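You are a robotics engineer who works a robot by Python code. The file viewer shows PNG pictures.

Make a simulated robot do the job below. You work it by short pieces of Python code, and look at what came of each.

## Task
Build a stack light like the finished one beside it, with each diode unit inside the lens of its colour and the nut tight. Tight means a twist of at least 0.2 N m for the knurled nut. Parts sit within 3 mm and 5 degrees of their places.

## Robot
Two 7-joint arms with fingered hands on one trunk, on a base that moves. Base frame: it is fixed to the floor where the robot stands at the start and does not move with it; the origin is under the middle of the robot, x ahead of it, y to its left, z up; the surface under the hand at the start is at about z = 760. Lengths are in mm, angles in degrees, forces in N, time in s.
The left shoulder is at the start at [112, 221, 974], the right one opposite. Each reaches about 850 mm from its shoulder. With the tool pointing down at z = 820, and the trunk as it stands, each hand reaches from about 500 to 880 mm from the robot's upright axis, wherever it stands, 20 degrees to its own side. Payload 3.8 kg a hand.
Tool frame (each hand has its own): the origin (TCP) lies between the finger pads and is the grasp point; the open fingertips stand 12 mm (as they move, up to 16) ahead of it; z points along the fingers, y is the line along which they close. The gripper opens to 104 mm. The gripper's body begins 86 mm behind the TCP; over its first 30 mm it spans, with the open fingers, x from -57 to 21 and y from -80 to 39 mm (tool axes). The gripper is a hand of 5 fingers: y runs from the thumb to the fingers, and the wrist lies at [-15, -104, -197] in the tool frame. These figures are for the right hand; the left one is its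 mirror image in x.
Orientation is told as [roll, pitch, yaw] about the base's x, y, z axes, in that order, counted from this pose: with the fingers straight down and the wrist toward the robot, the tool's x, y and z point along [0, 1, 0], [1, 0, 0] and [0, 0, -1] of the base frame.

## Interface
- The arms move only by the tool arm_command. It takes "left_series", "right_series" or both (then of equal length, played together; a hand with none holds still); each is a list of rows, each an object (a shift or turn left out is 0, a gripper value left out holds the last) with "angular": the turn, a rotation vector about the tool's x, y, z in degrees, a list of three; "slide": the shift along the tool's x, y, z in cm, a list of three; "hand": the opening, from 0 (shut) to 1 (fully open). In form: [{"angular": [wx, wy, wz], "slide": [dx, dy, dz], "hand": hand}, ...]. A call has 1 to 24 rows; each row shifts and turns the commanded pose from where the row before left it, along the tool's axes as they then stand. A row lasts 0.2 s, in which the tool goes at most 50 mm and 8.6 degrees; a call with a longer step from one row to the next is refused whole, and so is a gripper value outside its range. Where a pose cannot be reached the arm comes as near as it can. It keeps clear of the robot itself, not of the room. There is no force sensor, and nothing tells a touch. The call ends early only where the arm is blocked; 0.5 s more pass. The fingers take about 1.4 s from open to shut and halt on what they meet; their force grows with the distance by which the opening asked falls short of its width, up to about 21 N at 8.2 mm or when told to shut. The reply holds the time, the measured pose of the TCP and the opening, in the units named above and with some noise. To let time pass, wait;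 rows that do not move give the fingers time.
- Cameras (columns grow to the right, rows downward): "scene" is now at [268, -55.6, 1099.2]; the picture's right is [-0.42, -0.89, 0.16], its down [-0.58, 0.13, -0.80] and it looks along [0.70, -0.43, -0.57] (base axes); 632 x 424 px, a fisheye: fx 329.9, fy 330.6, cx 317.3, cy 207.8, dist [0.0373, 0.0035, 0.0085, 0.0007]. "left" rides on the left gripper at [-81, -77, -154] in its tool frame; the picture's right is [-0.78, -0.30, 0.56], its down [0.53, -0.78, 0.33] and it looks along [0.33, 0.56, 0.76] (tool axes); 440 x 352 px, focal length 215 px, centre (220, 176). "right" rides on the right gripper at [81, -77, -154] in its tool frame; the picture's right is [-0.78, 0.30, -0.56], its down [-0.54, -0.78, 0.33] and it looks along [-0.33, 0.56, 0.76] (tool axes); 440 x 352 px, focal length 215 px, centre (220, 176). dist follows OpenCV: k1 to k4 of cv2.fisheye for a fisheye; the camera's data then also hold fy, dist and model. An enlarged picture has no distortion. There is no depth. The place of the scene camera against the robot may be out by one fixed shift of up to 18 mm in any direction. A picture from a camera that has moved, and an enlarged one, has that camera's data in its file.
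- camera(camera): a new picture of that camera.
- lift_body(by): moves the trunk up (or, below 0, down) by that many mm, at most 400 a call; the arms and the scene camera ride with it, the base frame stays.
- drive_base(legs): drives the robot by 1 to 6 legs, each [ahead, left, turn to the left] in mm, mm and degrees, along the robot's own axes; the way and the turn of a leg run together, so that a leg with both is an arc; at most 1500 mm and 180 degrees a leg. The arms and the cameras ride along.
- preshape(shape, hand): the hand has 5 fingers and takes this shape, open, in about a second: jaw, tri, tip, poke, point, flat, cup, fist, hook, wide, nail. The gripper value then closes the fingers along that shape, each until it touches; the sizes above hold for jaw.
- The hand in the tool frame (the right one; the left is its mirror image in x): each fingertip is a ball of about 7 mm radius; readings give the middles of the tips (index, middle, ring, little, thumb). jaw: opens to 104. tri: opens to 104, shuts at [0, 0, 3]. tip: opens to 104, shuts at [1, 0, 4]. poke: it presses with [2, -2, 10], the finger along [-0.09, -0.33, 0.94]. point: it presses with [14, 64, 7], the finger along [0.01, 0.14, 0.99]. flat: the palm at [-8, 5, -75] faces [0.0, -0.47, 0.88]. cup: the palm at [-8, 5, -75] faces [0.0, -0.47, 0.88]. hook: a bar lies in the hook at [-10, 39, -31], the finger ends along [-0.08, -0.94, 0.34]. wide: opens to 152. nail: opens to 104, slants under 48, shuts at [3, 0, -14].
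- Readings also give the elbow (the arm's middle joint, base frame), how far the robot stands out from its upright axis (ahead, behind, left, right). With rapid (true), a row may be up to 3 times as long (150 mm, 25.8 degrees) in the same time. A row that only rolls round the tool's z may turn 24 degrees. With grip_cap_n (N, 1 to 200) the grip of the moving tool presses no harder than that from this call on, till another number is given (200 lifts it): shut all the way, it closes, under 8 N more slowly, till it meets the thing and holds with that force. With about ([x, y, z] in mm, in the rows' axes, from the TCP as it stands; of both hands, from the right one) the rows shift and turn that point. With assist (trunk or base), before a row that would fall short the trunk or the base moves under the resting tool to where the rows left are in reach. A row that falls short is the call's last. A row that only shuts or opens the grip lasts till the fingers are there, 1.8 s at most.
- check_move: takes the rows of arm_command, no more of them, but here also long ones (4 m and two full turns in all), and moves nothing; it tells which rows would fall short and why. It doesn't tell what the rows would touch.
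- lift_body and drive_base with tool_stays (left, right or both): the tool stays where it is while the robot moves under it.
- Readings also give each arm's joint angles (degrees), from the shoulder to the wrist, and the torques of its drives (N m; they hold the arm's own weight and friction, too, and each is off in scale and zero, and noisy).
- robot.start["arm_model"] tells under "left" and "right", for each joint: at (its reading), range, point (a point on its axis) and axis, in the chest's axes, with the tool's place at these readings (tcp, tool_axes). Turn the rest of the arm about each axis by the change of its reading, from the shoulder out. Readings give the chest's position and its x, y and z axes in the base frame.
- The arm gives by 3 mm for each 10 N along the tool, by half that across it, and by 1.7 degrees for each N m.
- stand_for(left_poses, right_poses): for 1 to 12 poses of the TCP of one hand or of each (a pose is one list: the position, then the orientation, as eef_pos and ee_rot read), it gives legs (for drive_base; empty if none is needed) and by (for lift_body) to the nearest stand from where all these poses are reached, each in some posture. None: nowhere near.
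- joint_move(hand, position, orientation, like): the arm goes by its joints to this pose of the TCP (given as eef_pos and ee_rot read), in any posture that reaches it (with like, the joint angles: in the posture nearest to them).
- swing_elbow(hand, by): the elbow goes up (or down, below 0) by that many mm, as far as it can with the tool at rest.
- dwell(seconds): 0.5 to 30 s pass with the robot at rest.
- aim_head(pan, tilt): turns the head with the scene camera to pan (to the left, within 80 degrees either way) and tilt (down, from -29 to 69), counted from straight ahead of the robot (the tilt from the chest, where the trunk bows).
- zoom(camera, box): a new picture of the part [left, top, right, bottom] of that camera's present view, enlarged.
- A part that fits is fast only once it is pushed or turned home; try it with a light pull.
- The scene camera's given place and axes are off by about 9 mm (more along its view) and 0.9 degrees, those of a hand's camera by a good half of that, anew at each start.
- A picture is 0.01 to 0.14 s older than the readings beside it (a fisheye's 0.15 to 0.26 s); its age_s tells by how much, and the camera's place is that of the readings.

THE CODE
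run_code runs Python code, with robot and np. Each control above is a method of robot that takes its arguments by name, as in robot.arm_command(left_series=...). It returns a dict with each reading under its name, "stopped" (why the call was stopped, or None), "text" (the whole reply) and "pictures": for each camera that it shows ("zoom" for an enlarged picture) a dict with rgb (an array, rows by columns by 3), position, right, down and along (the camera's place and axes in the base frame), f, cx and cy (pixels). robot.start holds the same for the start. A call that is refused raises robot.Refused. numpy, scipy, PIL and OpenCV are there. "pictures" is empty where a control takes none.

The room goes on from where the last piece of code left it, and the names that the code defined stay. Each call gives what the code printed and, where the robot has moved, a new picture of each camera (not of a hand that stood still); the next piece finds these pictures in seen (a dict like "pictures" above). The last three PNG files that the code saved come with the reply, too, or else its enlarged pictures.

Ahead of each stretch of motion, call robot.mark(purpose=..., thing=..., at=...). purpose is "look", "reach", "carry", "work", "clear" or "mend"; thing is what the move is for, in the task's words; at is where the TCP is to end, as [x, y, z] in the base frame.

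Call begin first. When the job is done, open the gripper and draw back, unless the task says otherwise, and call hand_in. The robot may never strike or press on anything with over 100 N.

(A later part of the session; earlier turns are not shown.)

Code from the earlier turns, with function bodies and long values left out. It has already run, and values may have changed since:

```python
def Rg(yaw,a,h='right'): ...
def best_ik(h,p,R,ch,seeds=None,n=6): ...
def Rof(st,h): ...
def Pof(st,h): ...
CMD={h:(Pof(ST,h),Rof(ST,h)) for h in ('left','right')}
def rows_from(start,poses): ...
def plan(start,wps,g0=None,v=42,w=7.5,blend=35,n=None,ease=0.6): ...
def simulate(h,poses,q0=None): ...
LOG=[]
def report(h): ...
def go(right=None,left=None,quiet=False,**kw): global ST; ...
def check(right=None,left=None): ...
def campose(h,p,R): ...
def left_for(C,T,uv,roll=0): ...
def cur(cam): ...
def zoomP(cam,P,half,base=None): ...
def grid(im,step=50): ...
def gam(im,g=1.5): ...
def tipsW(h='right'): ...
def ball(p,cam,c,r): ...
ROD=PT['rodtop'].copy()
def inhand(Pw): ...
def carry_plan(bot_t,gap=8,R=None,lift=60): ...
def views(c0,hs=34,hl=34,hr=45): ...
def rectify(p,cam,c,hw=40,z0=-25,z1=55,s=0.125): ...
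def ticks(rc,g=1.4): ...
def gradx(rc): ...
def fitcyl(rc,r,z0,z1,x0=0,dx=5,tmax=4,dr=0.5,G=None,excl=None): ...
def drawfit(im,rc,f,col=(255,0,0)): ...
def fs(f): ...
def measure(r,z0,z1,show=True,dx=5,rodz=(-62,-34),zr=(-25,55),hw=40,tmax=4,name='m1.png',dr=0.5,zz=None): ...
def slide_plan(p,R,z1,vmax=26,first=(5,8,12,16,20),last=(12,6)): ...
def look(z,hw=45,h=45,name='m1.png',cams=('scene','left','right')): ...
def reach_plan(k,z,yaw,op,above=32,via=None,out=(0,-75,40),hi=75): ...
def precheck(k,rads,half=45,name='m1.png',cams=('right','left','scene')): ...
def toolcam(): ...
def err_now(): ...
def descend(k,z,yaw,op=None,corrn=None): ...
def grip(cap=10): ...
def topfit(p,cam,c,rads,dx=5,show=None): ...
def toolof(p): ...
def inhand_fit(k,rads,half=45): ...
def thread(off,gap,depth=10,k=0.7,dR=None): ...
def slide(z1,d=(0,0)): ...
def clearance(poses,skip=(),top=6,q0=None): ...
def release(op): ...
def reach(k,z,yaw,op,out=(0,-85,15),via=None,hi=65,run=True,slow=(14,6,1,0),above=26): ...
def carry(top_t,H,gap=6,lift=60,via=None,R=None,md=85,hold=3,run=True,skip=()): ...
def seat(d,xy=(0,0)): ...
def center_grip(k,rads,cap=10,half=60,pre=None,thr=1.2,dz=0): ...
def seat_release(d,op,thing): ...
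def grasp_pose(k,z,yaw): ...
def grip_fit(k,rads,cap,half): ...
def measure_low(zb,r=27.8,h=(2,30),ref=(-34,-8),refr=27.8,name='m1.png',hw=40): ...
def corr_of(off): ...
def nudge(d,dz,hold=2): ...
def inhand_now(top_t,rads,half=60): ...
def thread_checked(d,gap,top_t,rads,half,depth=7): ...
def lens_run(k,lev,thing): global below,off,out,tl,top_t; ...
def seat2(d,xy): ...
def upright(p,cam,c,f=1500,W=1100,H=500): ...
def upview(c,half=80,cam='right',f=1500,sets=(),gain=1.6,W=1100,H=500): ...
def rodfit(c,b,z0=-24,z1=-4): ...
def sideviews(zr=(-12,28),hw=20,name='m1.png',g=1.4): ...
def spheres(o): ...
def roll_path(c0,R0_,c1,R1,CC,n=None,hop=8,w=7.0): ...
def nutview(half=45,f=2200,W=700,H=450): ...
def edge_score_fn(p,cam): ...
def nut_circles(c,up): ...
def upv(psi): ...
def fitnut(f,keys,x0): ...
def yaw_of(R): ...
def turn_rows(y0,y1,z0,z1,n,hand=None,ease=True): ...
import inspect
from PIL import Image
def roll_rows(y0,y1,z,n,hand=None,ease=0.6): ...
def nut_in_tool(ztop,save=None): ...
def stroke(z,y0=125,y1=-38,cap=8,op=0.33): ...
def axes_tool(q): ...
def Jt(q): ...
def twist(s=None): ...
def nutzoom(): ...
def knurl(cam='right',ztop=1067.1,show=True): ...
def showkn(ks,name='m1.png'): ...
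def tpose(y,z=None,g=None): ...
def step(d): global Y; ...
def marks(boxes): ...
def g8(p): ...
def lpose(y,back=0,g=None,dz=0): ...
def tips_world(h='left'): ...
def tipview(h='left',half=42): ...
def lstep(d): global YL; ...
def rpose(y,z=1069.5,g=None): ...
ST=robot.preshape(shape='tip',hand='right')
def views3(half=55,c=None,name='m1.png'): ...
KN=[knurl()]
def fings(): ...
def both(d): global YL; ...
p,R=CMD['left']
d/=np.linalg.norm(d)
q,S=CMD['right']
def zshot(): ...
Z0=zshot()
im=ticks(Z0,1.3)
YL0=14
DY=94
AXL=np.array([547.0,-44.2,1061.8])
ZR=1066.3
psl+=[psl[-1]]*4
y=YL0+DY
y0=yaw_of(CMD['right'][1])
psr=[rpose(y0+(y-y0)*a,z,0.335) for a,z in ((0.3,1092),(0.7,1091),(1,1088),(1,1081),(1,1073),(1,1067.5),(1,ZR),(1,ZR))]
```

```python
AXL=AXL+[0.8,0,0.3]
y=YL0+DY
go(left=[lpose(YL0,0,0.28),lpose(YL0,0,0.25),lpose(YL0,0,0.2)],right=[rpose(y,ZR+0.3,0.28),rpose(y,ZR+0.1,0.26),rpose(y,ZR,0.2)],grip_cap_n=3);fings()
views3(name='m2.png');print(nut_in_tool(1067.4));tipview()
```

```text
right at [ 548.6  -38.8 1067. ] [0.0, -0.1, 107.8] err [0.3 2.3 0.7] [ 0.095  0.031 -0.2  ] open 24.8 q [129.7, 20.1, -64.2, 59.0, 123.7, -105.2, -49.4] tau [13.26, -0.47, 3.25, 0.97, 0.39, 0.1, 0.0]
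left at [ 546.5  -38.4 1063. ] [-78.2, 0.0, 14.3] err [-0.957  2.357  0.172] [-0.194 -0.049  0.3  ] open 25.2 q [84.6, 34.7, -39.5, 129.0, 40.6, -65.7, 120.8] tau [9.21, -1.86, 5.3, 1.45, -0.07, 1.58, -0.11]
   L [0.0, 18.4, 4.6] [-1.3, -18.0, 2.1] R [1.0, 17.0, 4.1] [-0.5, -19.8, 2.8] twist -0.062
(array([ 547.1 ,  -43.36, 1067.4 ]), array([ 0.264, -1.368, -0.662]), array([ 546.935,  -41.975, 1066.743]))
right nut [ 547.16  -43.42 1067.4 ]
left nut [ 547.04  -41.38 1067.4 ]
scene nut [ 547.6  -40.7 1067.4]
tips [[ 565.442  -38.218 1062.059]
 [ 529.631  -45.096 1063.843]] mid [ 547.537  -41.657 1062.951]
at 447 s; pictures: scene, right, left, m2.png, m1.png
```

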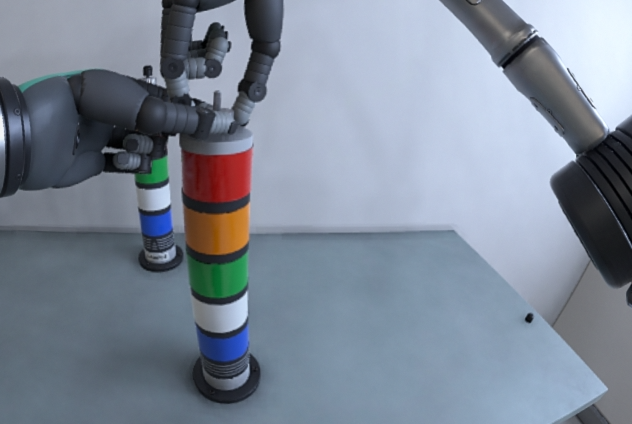

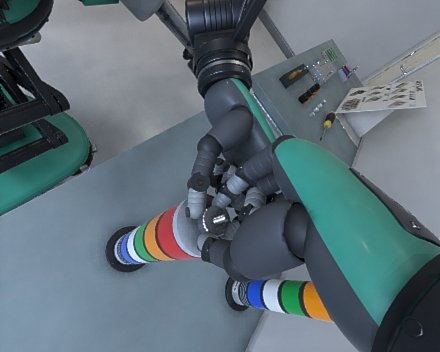

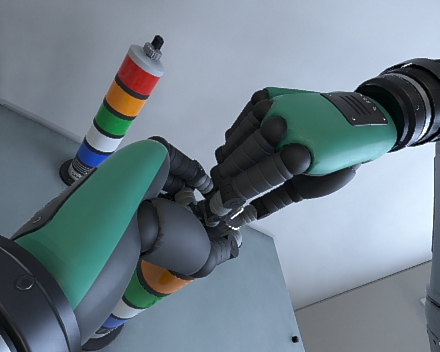

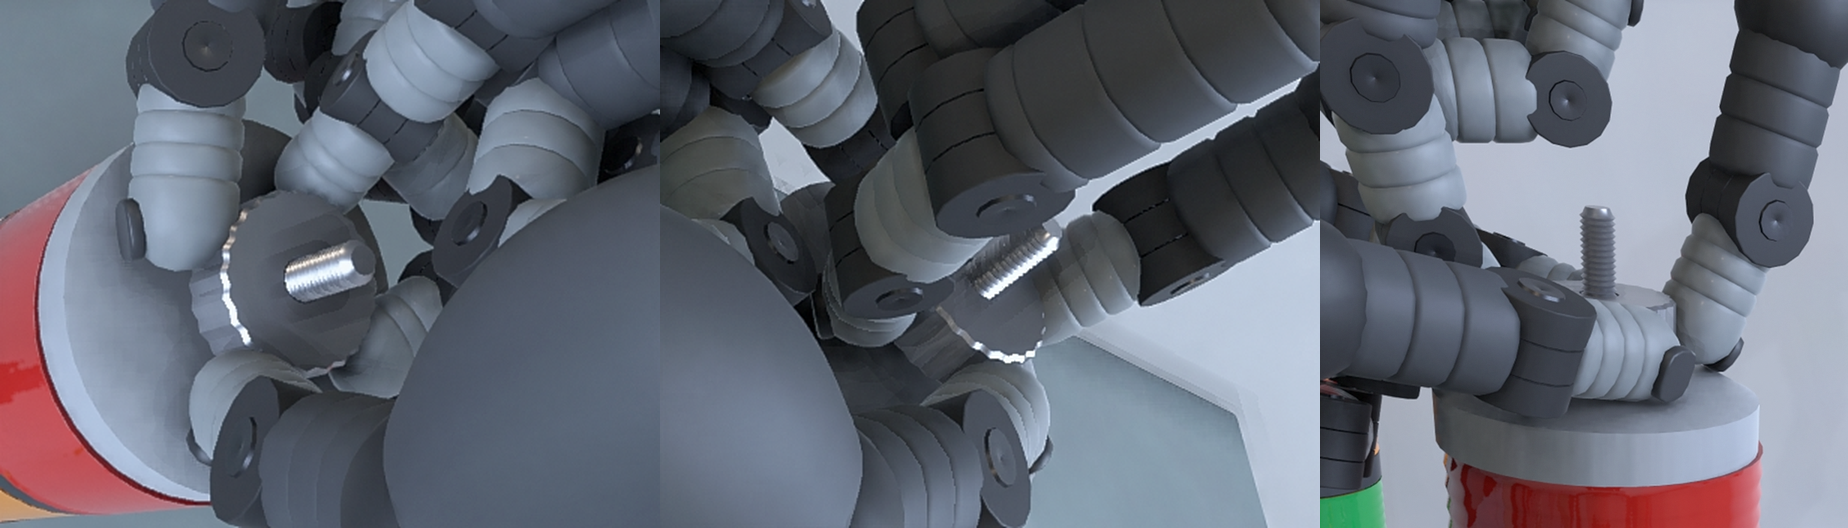

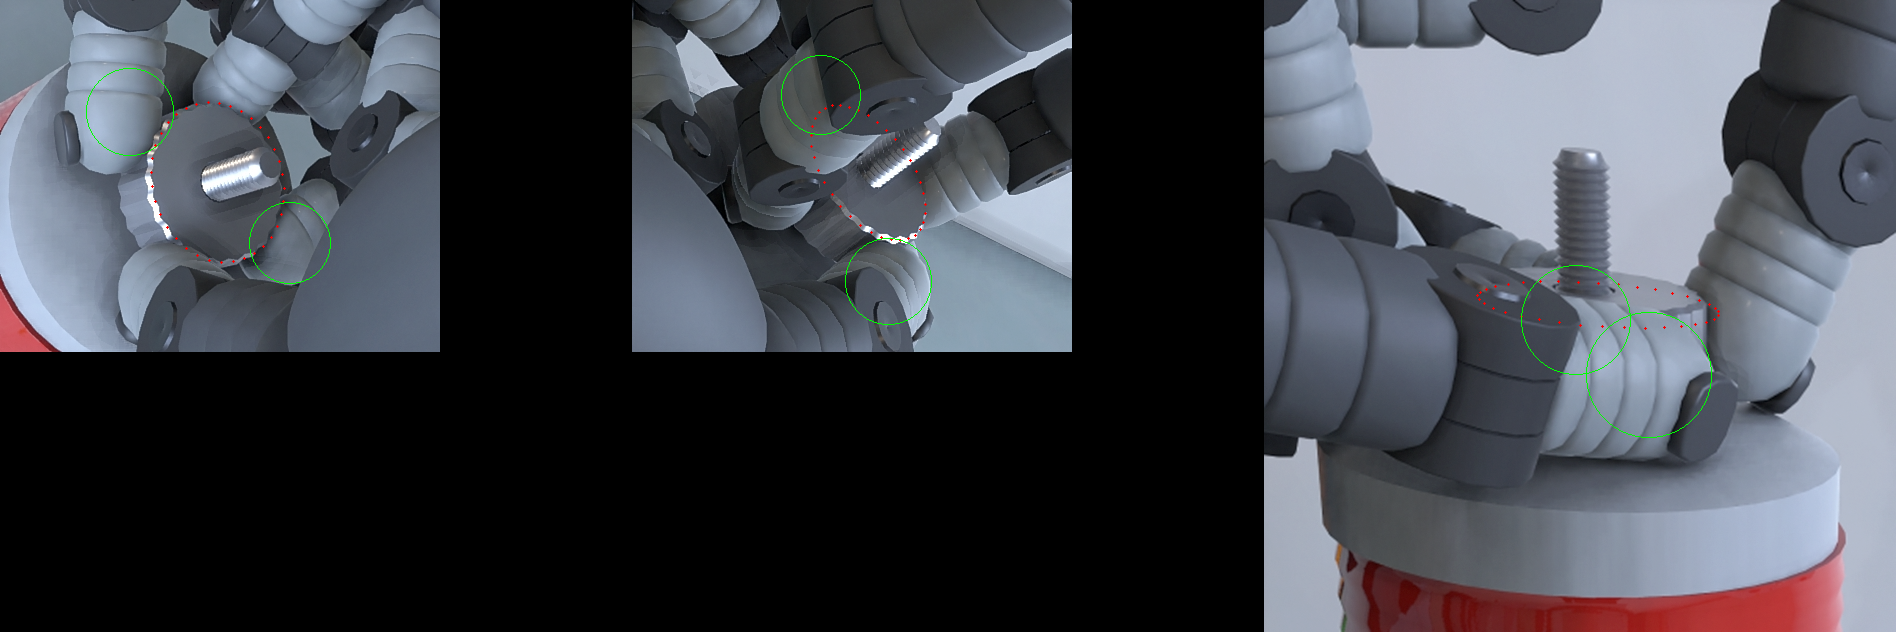

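```python
for l in LOG[-9:]: print(l['time_s'],l['chest position'],l['chest axes'][1],l['left_eef_pos'],l['left_joint torques'],l['left_fingertips'][1:3])
a=zoomP('scene',np.array([560,-5,1052.]),45)['rgb'];b=zoomP('right',np.array([555,-8,1058.]),32)['rgb']
o=Image.new('RGB',(632+790,632));o.paste(Image.fromarray(np.asarray(gam(a,1.5))),(0,0));o.paste(Image.fromarray(np.asarray(gam(b,1.7))).resize((790,632),Image.LANCZOS),(632,0));o.save('m1.png')
```

```text
429.9 [77.1, -1.5, 984.9] [0.0, 1.0, 0.0018] [546.9, -43.5, 1064.1] [11.16, 3.62, 11.14, 0.4, 0.1, 0.64, -0.07] [[8.0, -3.0, -58.9], [25.6, -4.1, -65.5]]
432.0 [76.6, -0.6, 985.4] [0.0, 1.0, 0.0] [547.6, -38.5, 1063.2] [9.97, 0.24, 7.56, 1.09, -0.08, 1.12, -0.12] [[7.9, -3.9, -48.3], [25.3, -7.2, -55.0]]
434.9 [76.6, -0.5, 985.0] [0.0, 1.0, -0.0001] [545.4, -37.6, 1064.6] [8.79, 1.54, 7.42, 0.2, -0.58, 0.95, -0.14] [[7.9, -3.9, -48.3], [25.3, -7.2, -55.0]]
436.4 [76.7, -0.5, 984.9] [0.0, 1.0, -0.0001] [546.5, -38.0, 1063.3] [9.47, 1.0, 8.23, 0.01, -0.76, 0.99, -0.13] [[7.9, -3.9, -48.3], [25.3, -7.2, -55.0]]
437.5 [75.4, 0.5, 984.7] [-0.0006, 1.0, -0.0014] [546.7, -33.3, 1065.0] [8.59, -1.56, 3.88, -0.35, -0.21, 1.43, -0.12] [[7.8, -4.3, -46.9], [25.3, -7.2, -55.0]]
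438.5 [74.7, 2.4, 984.8] [-0.0014, 1.0, -0.0025] [547.6, -21.8, 1072.2] [4.58, -0.08, -2.86, 1.03, 0.95, -0.9, -0.62] [[9.0, -3.6, -54.2], [25.2, -7.7, -62.6]]
442.7 [76.3, -0.1, 984.9] [-0.0019, 1.0, 0.0] [548.3, -6.7, 1064.1] [8.95, 1.73, 7.91, 0.54, -0.46, 0.98, -0.07] [[8.3, -3.9, -46.9], [24.6, -7.1, -55.0]]
444.5 [76.1, 0.1, 984.9] [-0.002, 1.0, -0.0003] [544.5, -40.1, 1061.2] [10.45, -0.48, 9.02, 0.29, -1.02, 1.56, -0.01] [[8.3, -3.9, -46.9], [24.6, -7.1, -55.0]]
446.5 [76.6, 1.8, 985.9] [-0.0022, 1.0, -0.0011] [546.5, -38.4, 1063.0] [9.21, -1.86, 5.3, 1.45, -0.07, 1.58, -0.11] [[6.7, -3.4, -49.6], [23.9, -6.8, -59.0]]
at 447 s; pictures: m1.png
```

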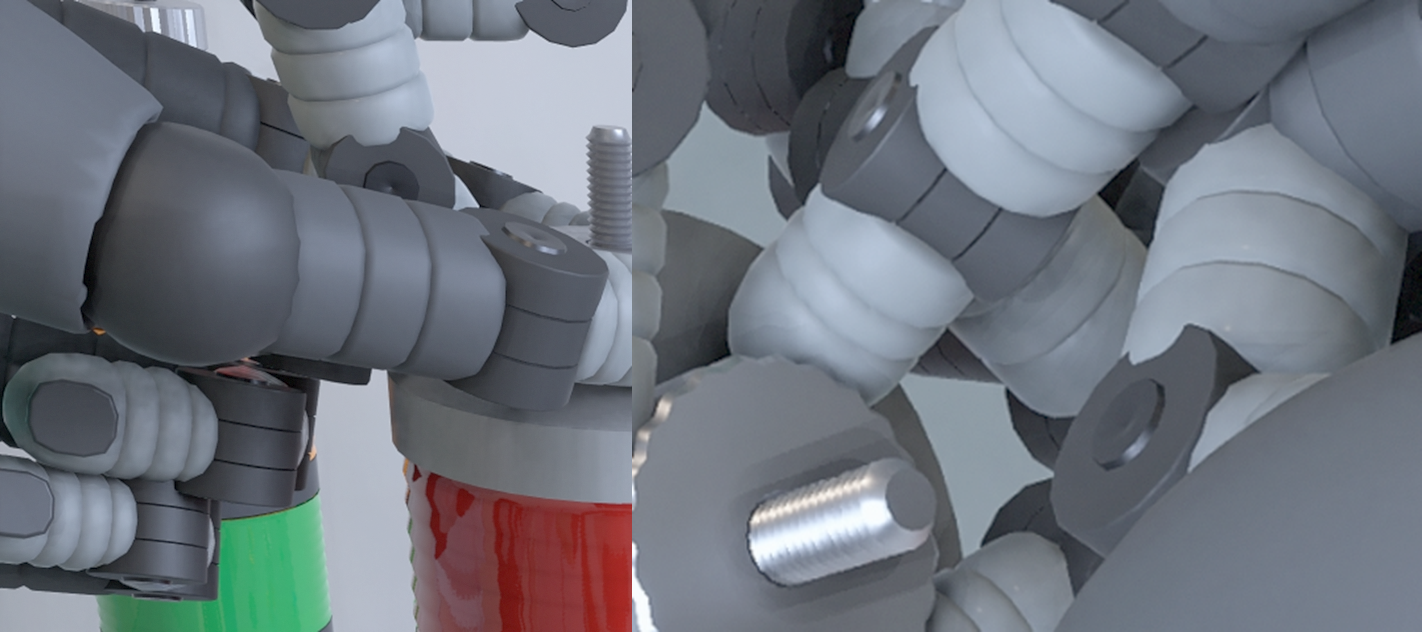

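```python
robot.mark(purpose='work',thing='knurled nut',at=[548,-41,1066])
YL=YL0-6;DY=100;AXL=AXL+[0,-1.0,-0.7];ZR=1065.9
go(left=[lpose(YL,0,0.2)]*2,right=[rpose(YL+DY,ZR,0.2)]*2);fings();print(ST['left_fingertips'][1],ST['chest position'])
views3(name='m2.png');print(nut_in_tool(1067.4));tipview();KN=[knurl()]
```

```text
right at [ 547.1  -39.6 1066.3] [0.0, 0.2, 107.8] err [-1.2  1.5  0.4] [-0.19  -0.061 -0.2  ] open 26.5 q [129.7, 20.1, -64.2, 59.1, 123.6, -105.2, -49.4] tau [13.11, -1.76, 3.49, 1.19, 0.66, 0.32, 0.04]
left at [ 546.   -36.5 1062.1] [-78.1, -0.1, 8.4] err [-1.819  5.24  -0.028] [-0.085 -0.113  0.4  ] open 26.3 q [84.0, 37.1, -38.4, 126.3, 49.4, -59.1, 113.7] tau [8.77, -3.56, 3.37, 1.69, 0.24, 1.68, -0.14]
   L [0.0, 18.4, 4.6] [-1.3, -18.0, 2.1] R [1.3, 16.6, 3.1] [-0.6, -18.8, 1.9] twist -0.049
[8.9, -3.2, -53.5] [75.6, 2.3, 985.4]
(array([ 547.04,  -43.06, 1067.4 ]), array([ 0.819, -3.245, -1.426]), array([ 546.832,  -39.722, 1065.968]))
right nut [ 547.22  -43.   1067.4 ]
left nut [ 547.94  -42.82 1067.4 ]
scene nut [ 547.6  -40.7 1067.4]
tips [[ 564.862  -38.265 1061.184]
 [ 528.531  -41.428 1062.908]] mid [ 546.696  -39.846 1062.046]
at 447 s; pictures: scene, left, m2.png, m1.png
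```

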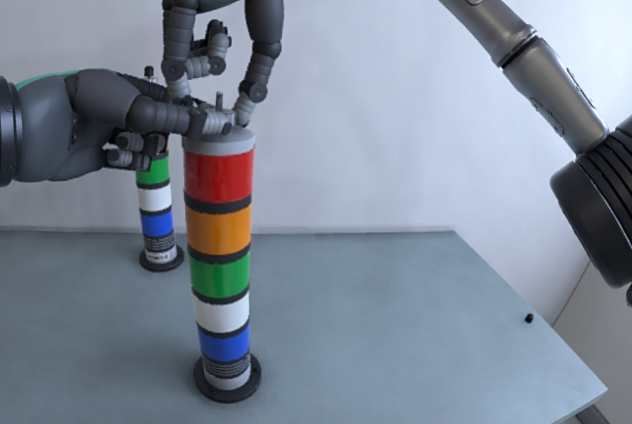

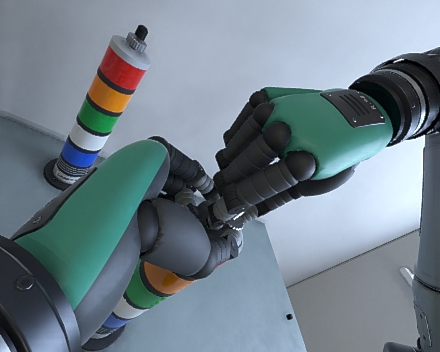

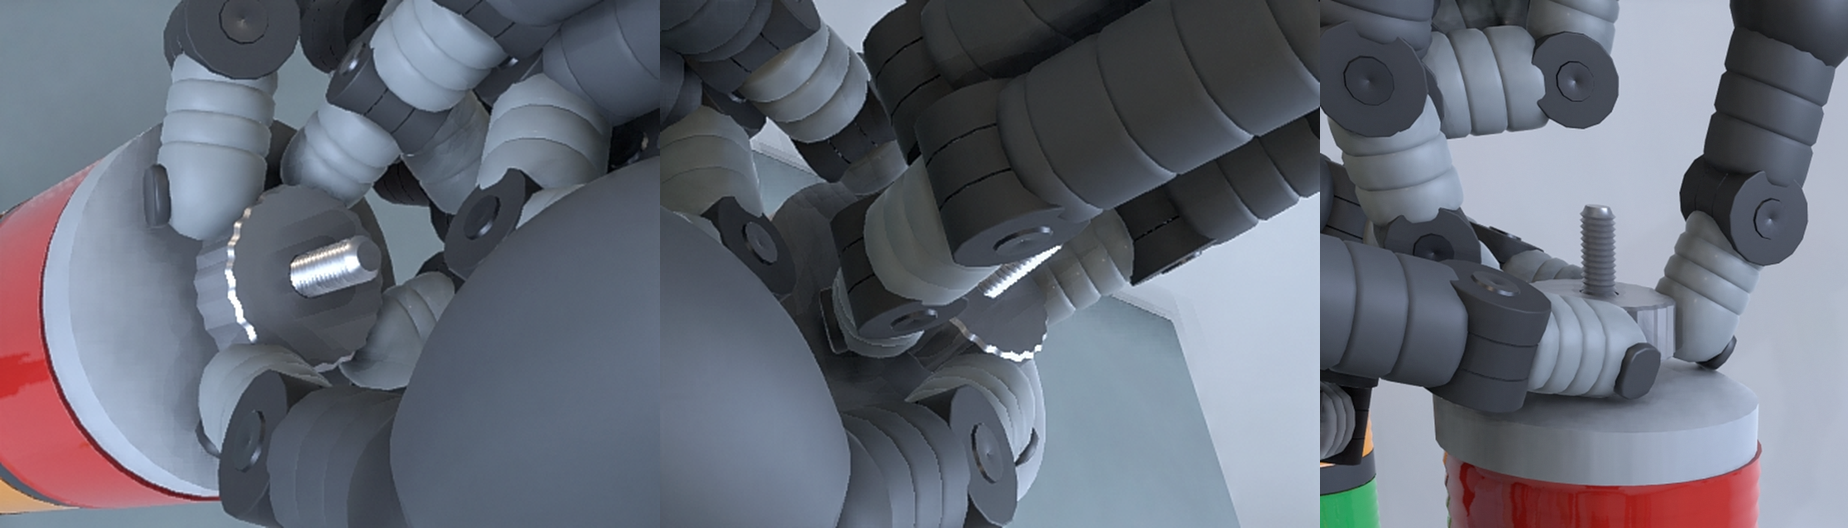

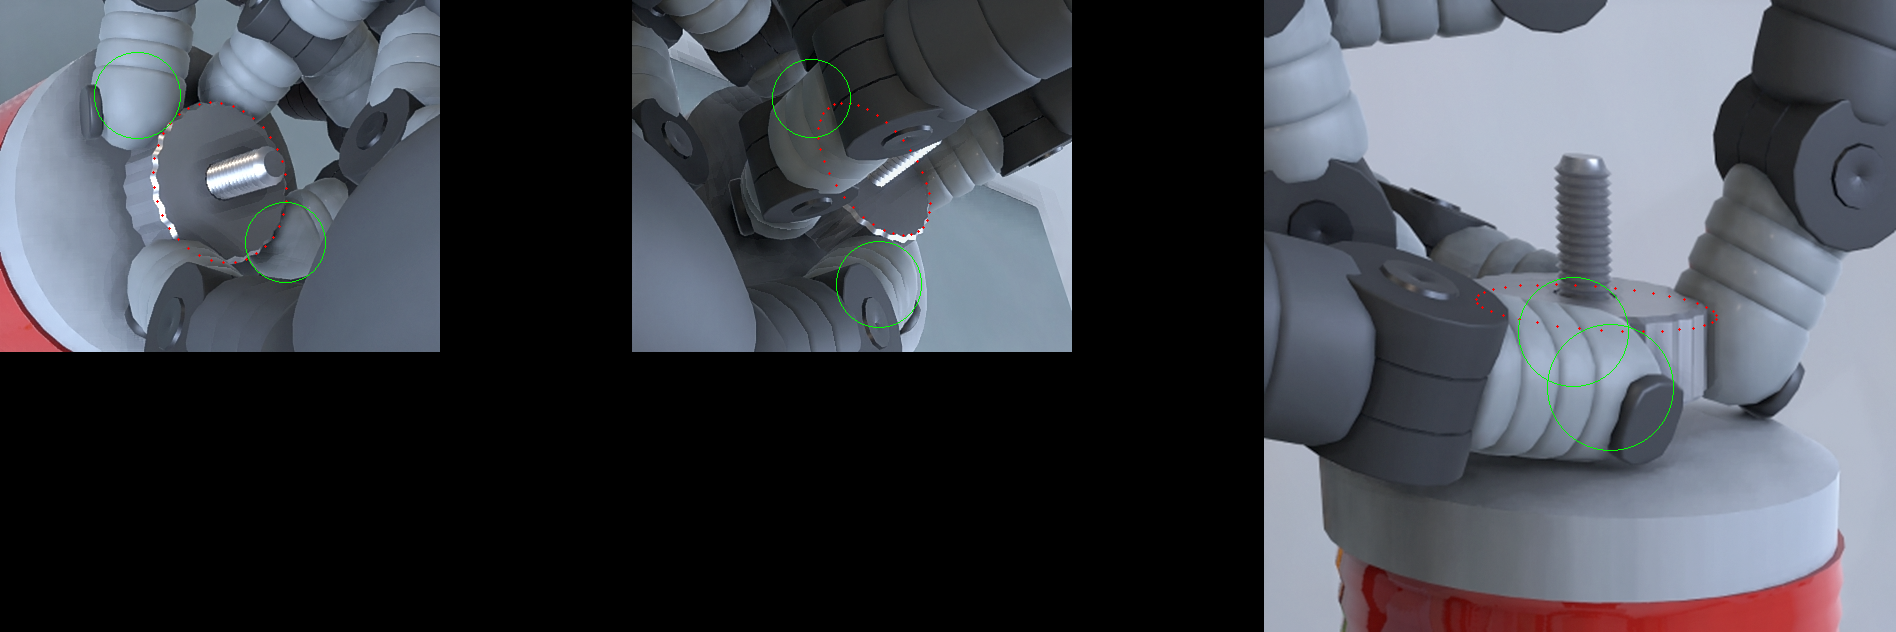

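```python
go(left=[lpose(YL,0,0.32),lpose(YL,0,0.32)]);fings();print(ST['left_fingertips'][1],ST['chest position'],ST['right_eef_pos'],ST['right_joint torques'])
views3(name='m2.png');print(nut_in_tool(1067.4));tipview();KN=[knurl()]
```

```text
left at [ 547.5  -42.7 1061.6] [-78.0, -0.3, 8.1] err [-0.319 -0.96  -0.528] [ 0.042 -0.297  0.1  ] open 34.1 q [84.2, 36.4, -38.9, 126.1, 48.7, -59.2, 114.0] tau [8.76, 0.1, 6.52, 0.44, -0.33, 0.93, -0.15]
   L [0.1, 23.4, 3.6] [0.0, -24.9, 2.5] R [1.3, 16.6, 3.1] [-0.6, -18.8, 1.9] twist -0.109
[9.9, -4.5, -48.4] [75.4, 0.7, 985.2] [548.5, -40.4, 1066.1] [12.97, -0.85, 3.18, 1.01, 0.41, -0.4, 0.0]
(array([ 547.16,  -42.4 , 1067.4 ]), array([ 0.016, -0.97 , -0.955]), array([ 546.879,  -41.466, 1066.45 ]))
right nut [ 547.16  -42.4  1067.4 ]
left nut [ 546.44  -40.6  1067.4 ]
scene nut [ 547.6  -40.7 1067.4]
tips [[ 571.164  -42.868 1060.876]
 [ 523.196  -48.629 1060.95 ]] mid [ 547.18   -45.748 1060.913]
at 449 s; pictures: scene, left, m2.png, m1.png
```

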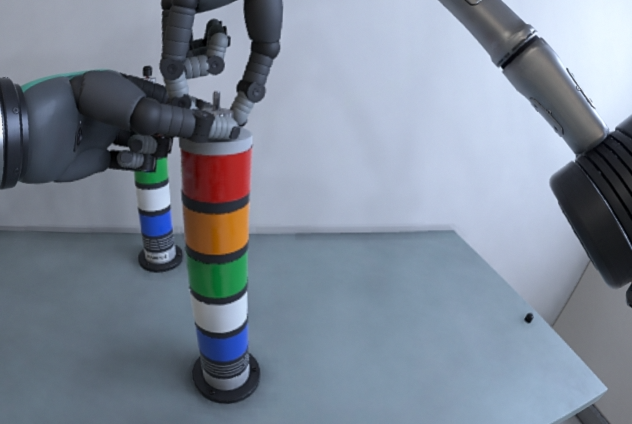

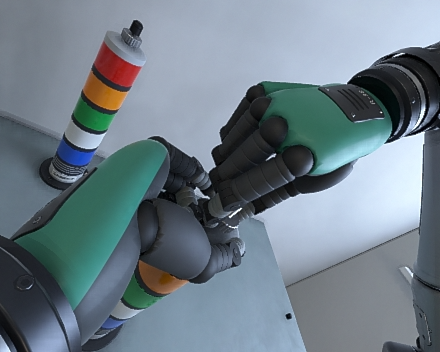

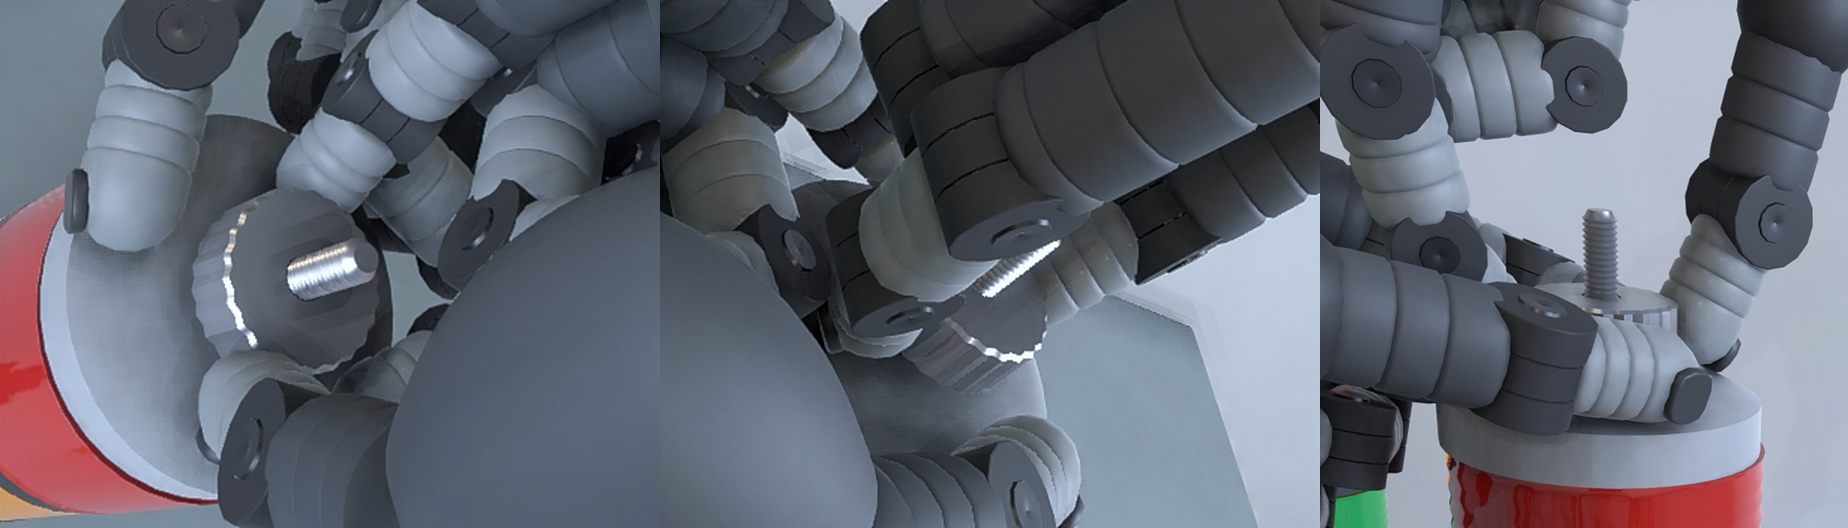

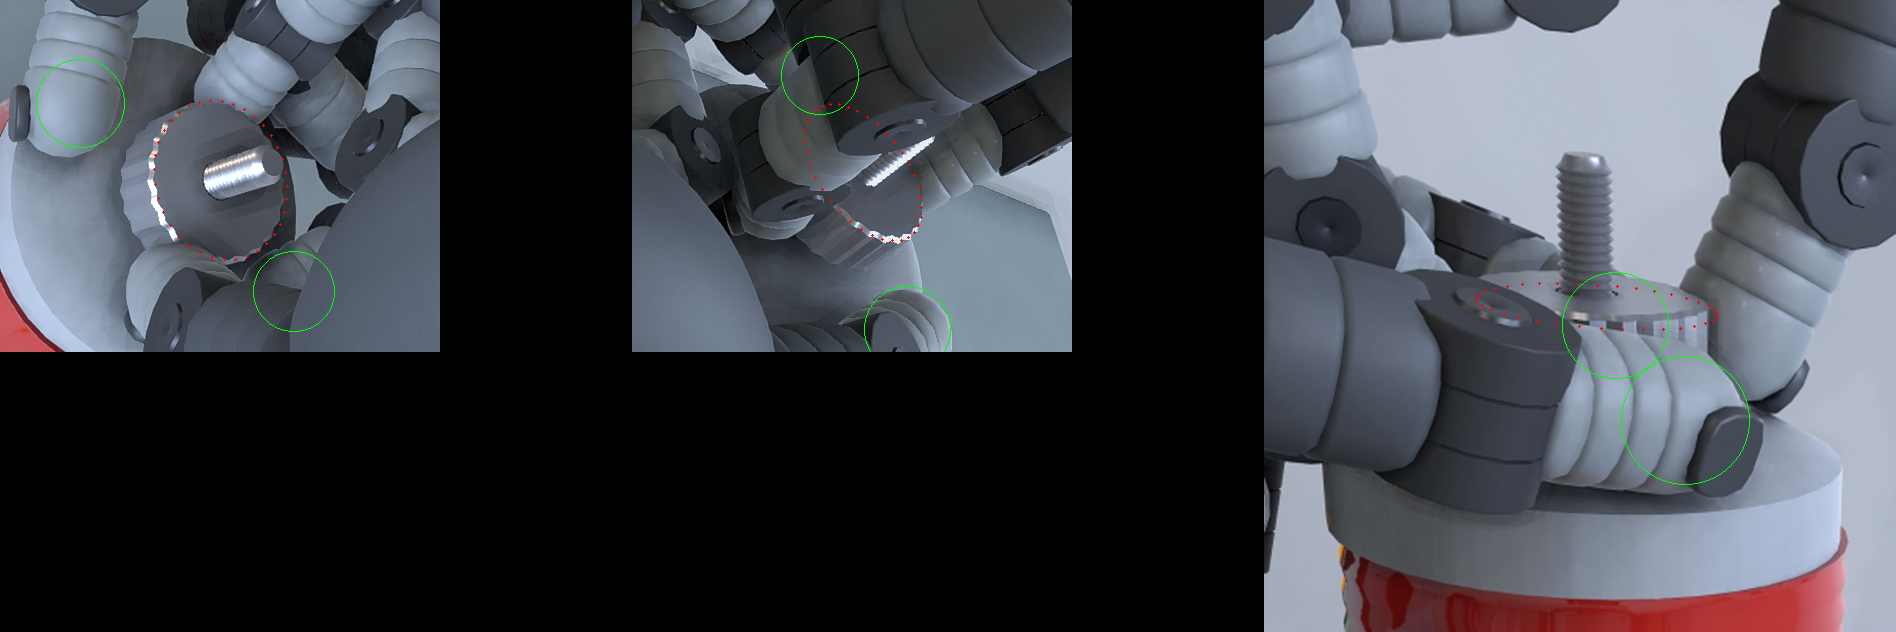

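```python
AXL=AXL+[0,0,0.6]
go(left=[lpose(YL,0,0.0),lpose(YL-0.2,0,0.0),lpose(YL-0.5,0,0.0)],right=[rpose(YL+DY,ZR+0.1,0.0),rpose(YL+DY-0.2,ZR,0.0),rpose(YL+DY-0.5,ZR+0.1,0.0)],grip_cap_n=200);YL-=0.5
ok=fings();KN.append(knurl())
if ok and abs(Pof(ST,'left')[1]-CMD['left'][0][1])<4.5:
    both(16.6)
showkn(KN,'m1.png');views3(name='m2.png')
```

```text
right at [ 547.6  -39.5 1066.7] [0.1, -0.2, 107.8] err [-0.7  1.6  0.7] [0.16  0.156 0.3  ] open 17.0 q [129.7, 20.1, -64.1, 59.2, 123.8, -105.1, -49.1] tau [12.32, -0.03, 2.85, 0.37, -0.14, -0.02, -0.16]
left at [ 548.   -40.7 1063.6] [-78.0, -0.2, 7.7] err [0.151 1.041 0.872] [ 0.026 -0.198  0.2  ] open 9.5 q [84.3, 36.5, -38.6, 125.6, 49.8, -58.8, 113.1] tau [9.11, -1.41, 5.51, 2.1, 0.16, 1.21, -0.14]
   L [-0.9, 14.5, 5.1] [0.2, -16.8, 4.0] R [2.1, 11.8, 2.9] [-1.9, -15.5, 2.8] twist -0.147
at 450 s; pictures: scene, right, left, m1.png, m2.png
```

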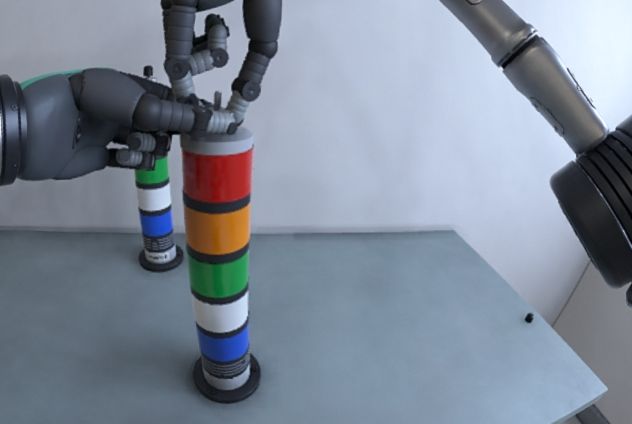

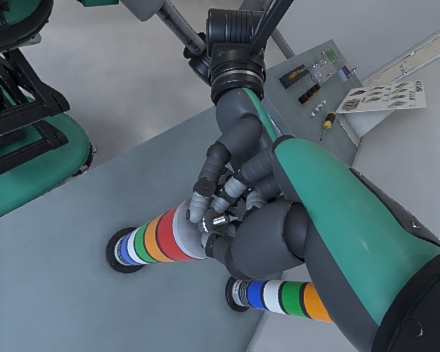

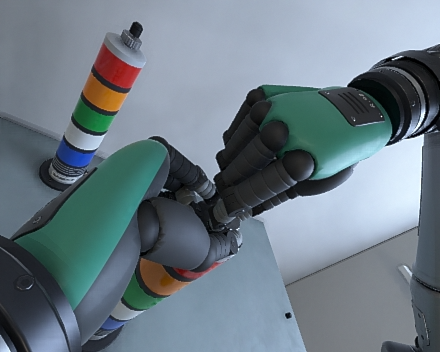

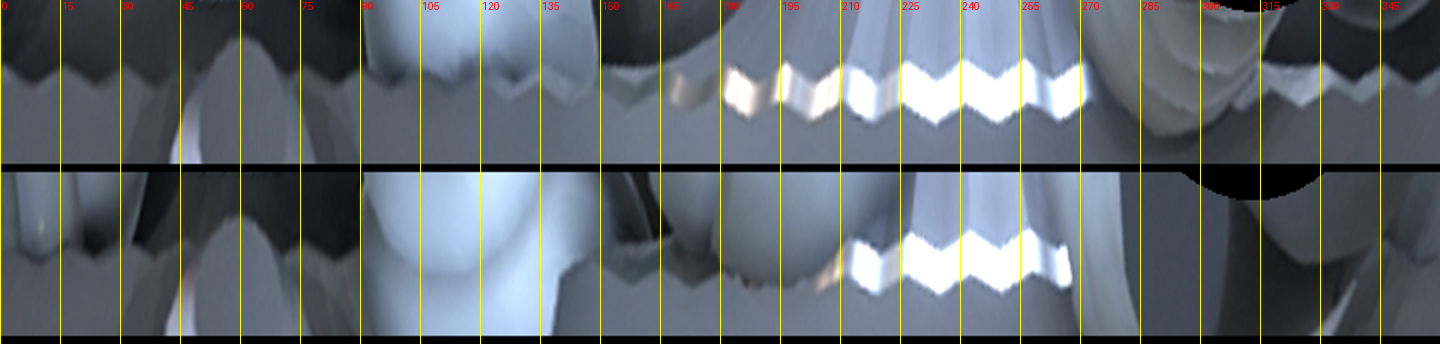

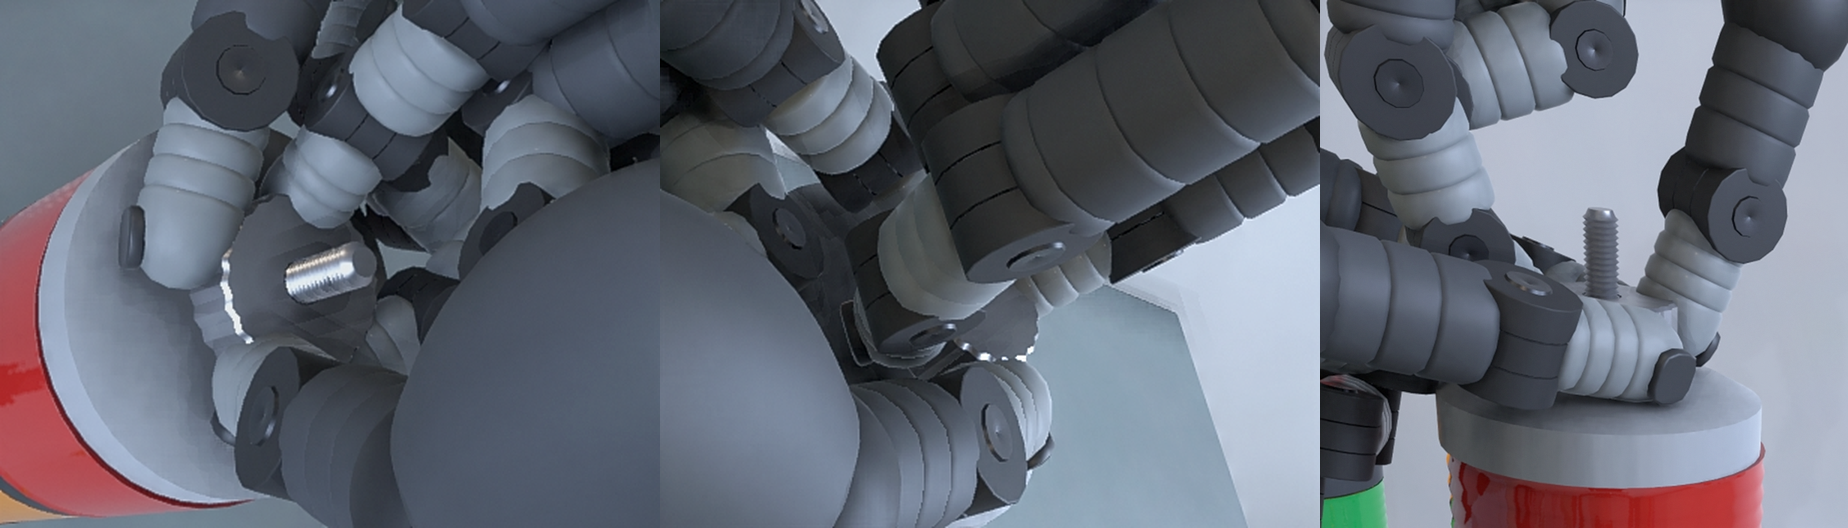

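```python
def safe():
    f=ST['left_fingertips'];g=ST['right_fingertips']
    return (not ST['stopped']) and abs(f[0][0])<5.5 and abs(f[4][0])<5.5 and f[0][1]-f[4][1]>26 and g[0][1]-g[4][1]>24 and -10<g[4][0]<3 and np.linalg.norm(Pof(ST,'left')-CMD['left'][0])<6.5 and np.linalg.norm(Pof(ST,'right')-CMD['right'][0])<6
AXL=AXL+[0,-0.5,-0.3]
for i in range(2):
    both(8.3);print(ST['time_s'],ST['chest position'])
    if not safe(): break
showkn(KN,'m1.png');views3(name='m2.png')
```

```text
right at [ 547.   -42.7 1073.5] [-0.3, 0.0, 98.9] err [-1.3 -1.6  7.6] [ 0.047 -0.296 -0.3  ] open 15.8 q [130.4, 23.6, -65.8, 64.7, 122.6, -99.9, -41.0] tau [4.57, -3.68, -2.17, 1.85, -0.68, 0.03, -0.27]
left at [ 547.3  -45.5 1062.6] [-77.9, 0.0, -0.6] err [-1.048 -3.216  0.172] [ 0.1   -0.001  0.2  ] open 8.0 q [84.0, 37.4, -38.5, 120.7, 62.5, -52.2, 101.3] tau [9.23, 1.01, 8.65, 1.87, -0.02, 0.93, -0.24]
   L [-1.8, 9.5, 3.6] [-2.0, -13.7, 3.4] R [3.4, 14.4, 4.7] [-3.1, -12.3, 0.9] twist -0.163
450.5 [76.2, -0.9, 987.1]
at 451 s; pictures: scene, right, left, m1.png, m2.png
```

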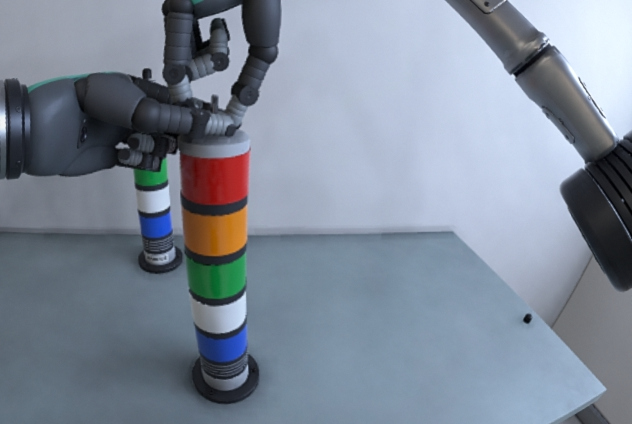

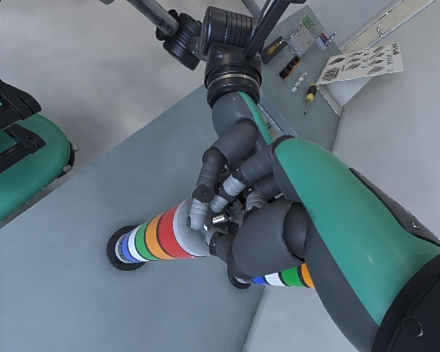

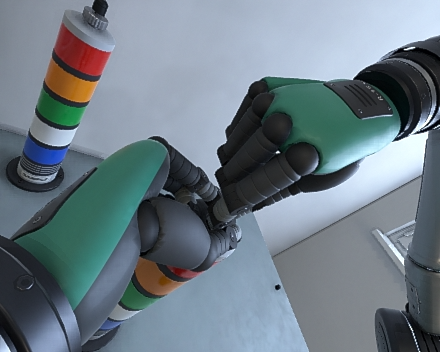

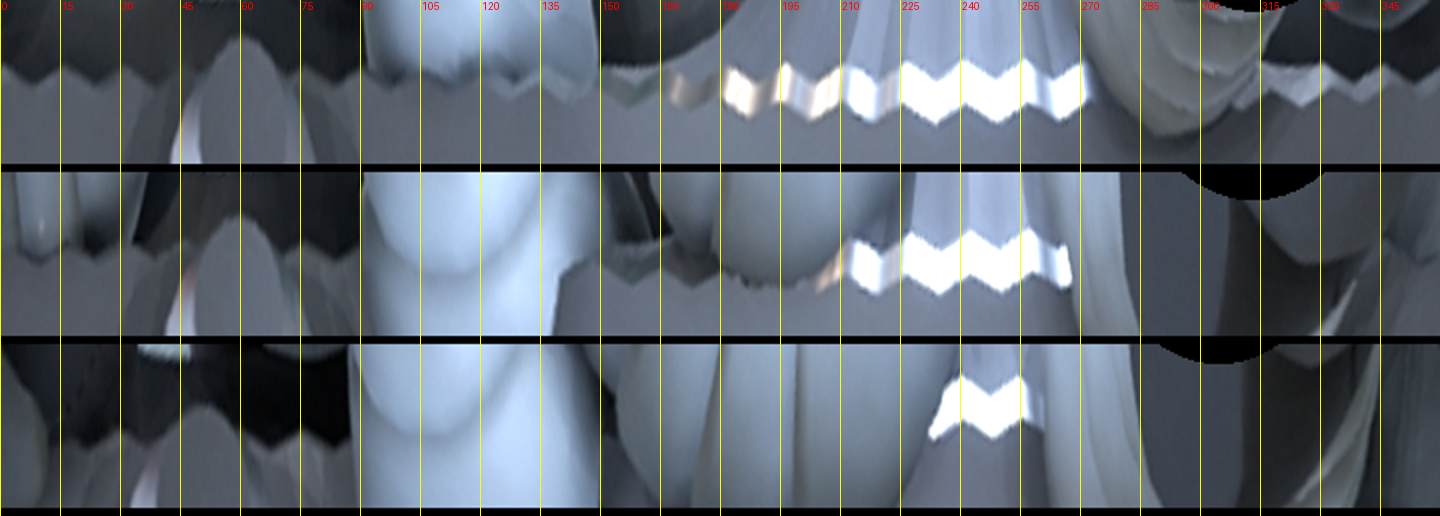

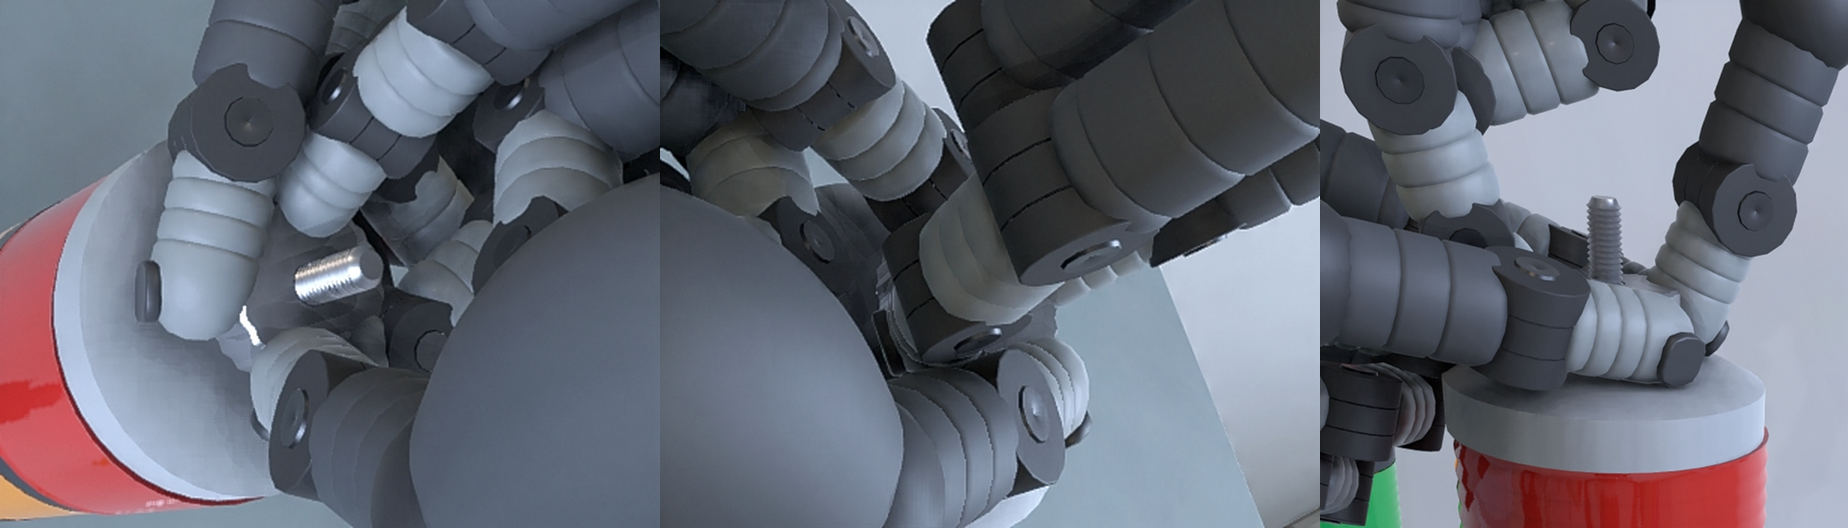

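```python
robot.mark(purpose='clear',thing='knurled nut',at=[548,-41,1100])
p,R=CMD['left'];q,S=CMD['right']
psl=[(p,R,0.34)]*4
psr=[(q+[0,0,s],S,0.33) for s in (5,12,24,32)]
go(left=psl,right=psr);print(ST['left_fingertips'],ST['right_fingertips'],ST['time_s'])
KN.append(knurl());showkn(KN,'m1.png');views3(name='m2.png')
```

```text
right at [ 543.1  -45.7 1079.2] [-0.5, -0.3, 98.8] err [ -5.2  -4.6 -18.7] [ 0.375 -0.447 -0.401] open 12.8 q [130.8, 23.6, -65.3, 64.3, 122.7, -100.4, -40.8] tau [12.36, -0.89, 2.89, -0.91, -0.5, 1.0, -0.22]
left at [ 546.   -49.5 1064.6] [-77.5, -0.2, -0.8] err [-2.348 -7.216  2.172] [ 0.497 -0.207  0.001] open 15.3 q [84.5, 36.9, -38.8, 120.4, 62.3, -52.4, 101.3] tau [8.14, 3.47, 8.43, -0.21, -0.44, 0.24, -0.14]
STOPPED stopped in row 1 (right hand): the arm was blocked; the commanded pose is now the measured one
time_s: 451.1
left_eef_pos: [546.0, -49.5, 1064.6]
left_ee_rot: [-77.5, -0.2, -0.8]
left_opening: 15.3
left_shape: tip
left_fingertips: [[-1.5, 12.8, 4.2], [8.0, -2.5, -49.7], [24.5, -8.3, -59.0], [35.8, -8.4, -63.9], [-1.3, -14.9, 1.7]]
left_joint angles: [84.5, 36.9, -38.8, 120.4, 62.3, -52.4, 101.3]
left_joint torques: [8.14, 3.47, 8.43, -0.21, -0.44, 0.24, -0.14]
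left_elbow: [343.1, 382.9, 882.3]
right_eef_pos: [543.1, -45.7, 1079.2]
right_ee_rot: [-0.5, -0.3, 98.8]
right_opening: 12.8
right_shape: tip
right_fingertips: [[2.5, 0.0, -1.0], [-9.0, -4.0, -52.1], [-24.7, -6.2, -60.1], [-37.5, -8.0, -66.0], [-5.1, -7.1, -0.1]]
right_joint angles: [130.8, 23.6, -65.3, 64.3, 122.7, -100.4, -40.8]
right_joint torques: [12.36, -0.89, 2.89, -0.91, -0.5, 1.0, -0.22]
right_elbow: [370.8, -312.7, 1078.2]
left joints allow a turn about the tool's z of: [40.0, -110.0]
right joints allow a turn about the tool's z of: [170.0, -30.0]
trunk travel left (down, up): [-78.0, 378.0]
robot x, y, heading: [-0.3, -1.4, 0.3]
stands out: [626.0, 316.0, 455.0, 394.0]
chest position: [72.7, -1.5, 987.0]
chest axes: [[0.9322, 0.0024, -0.3619], [-0.0018, 1.0, 0.002], [0.3619, -0.0012, 0.9322]]
head pan, tilt: [-17.9, 6.0]
stopped in row 1 (right hand): the arm was blocked; the commanded pose is now the measured one
[[-1.5, 12.8, 4.2], [8.0, -2.5, -49.7], [24.5, -8.3, -59.0], [35.8, -8.4, -63.9], [-1.3, -14.9, 1.7]] [[2.5, 0.0, -1.0], [-9.0, -4.0, -52.1], [-24.7, -6.2, -60.1], [-37.5, -8.0, -66.0], [-5.1, -7.1, -0.1]] 451.1
at 451 s; pictures: scene, right, left, m1.png, m2.png
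```

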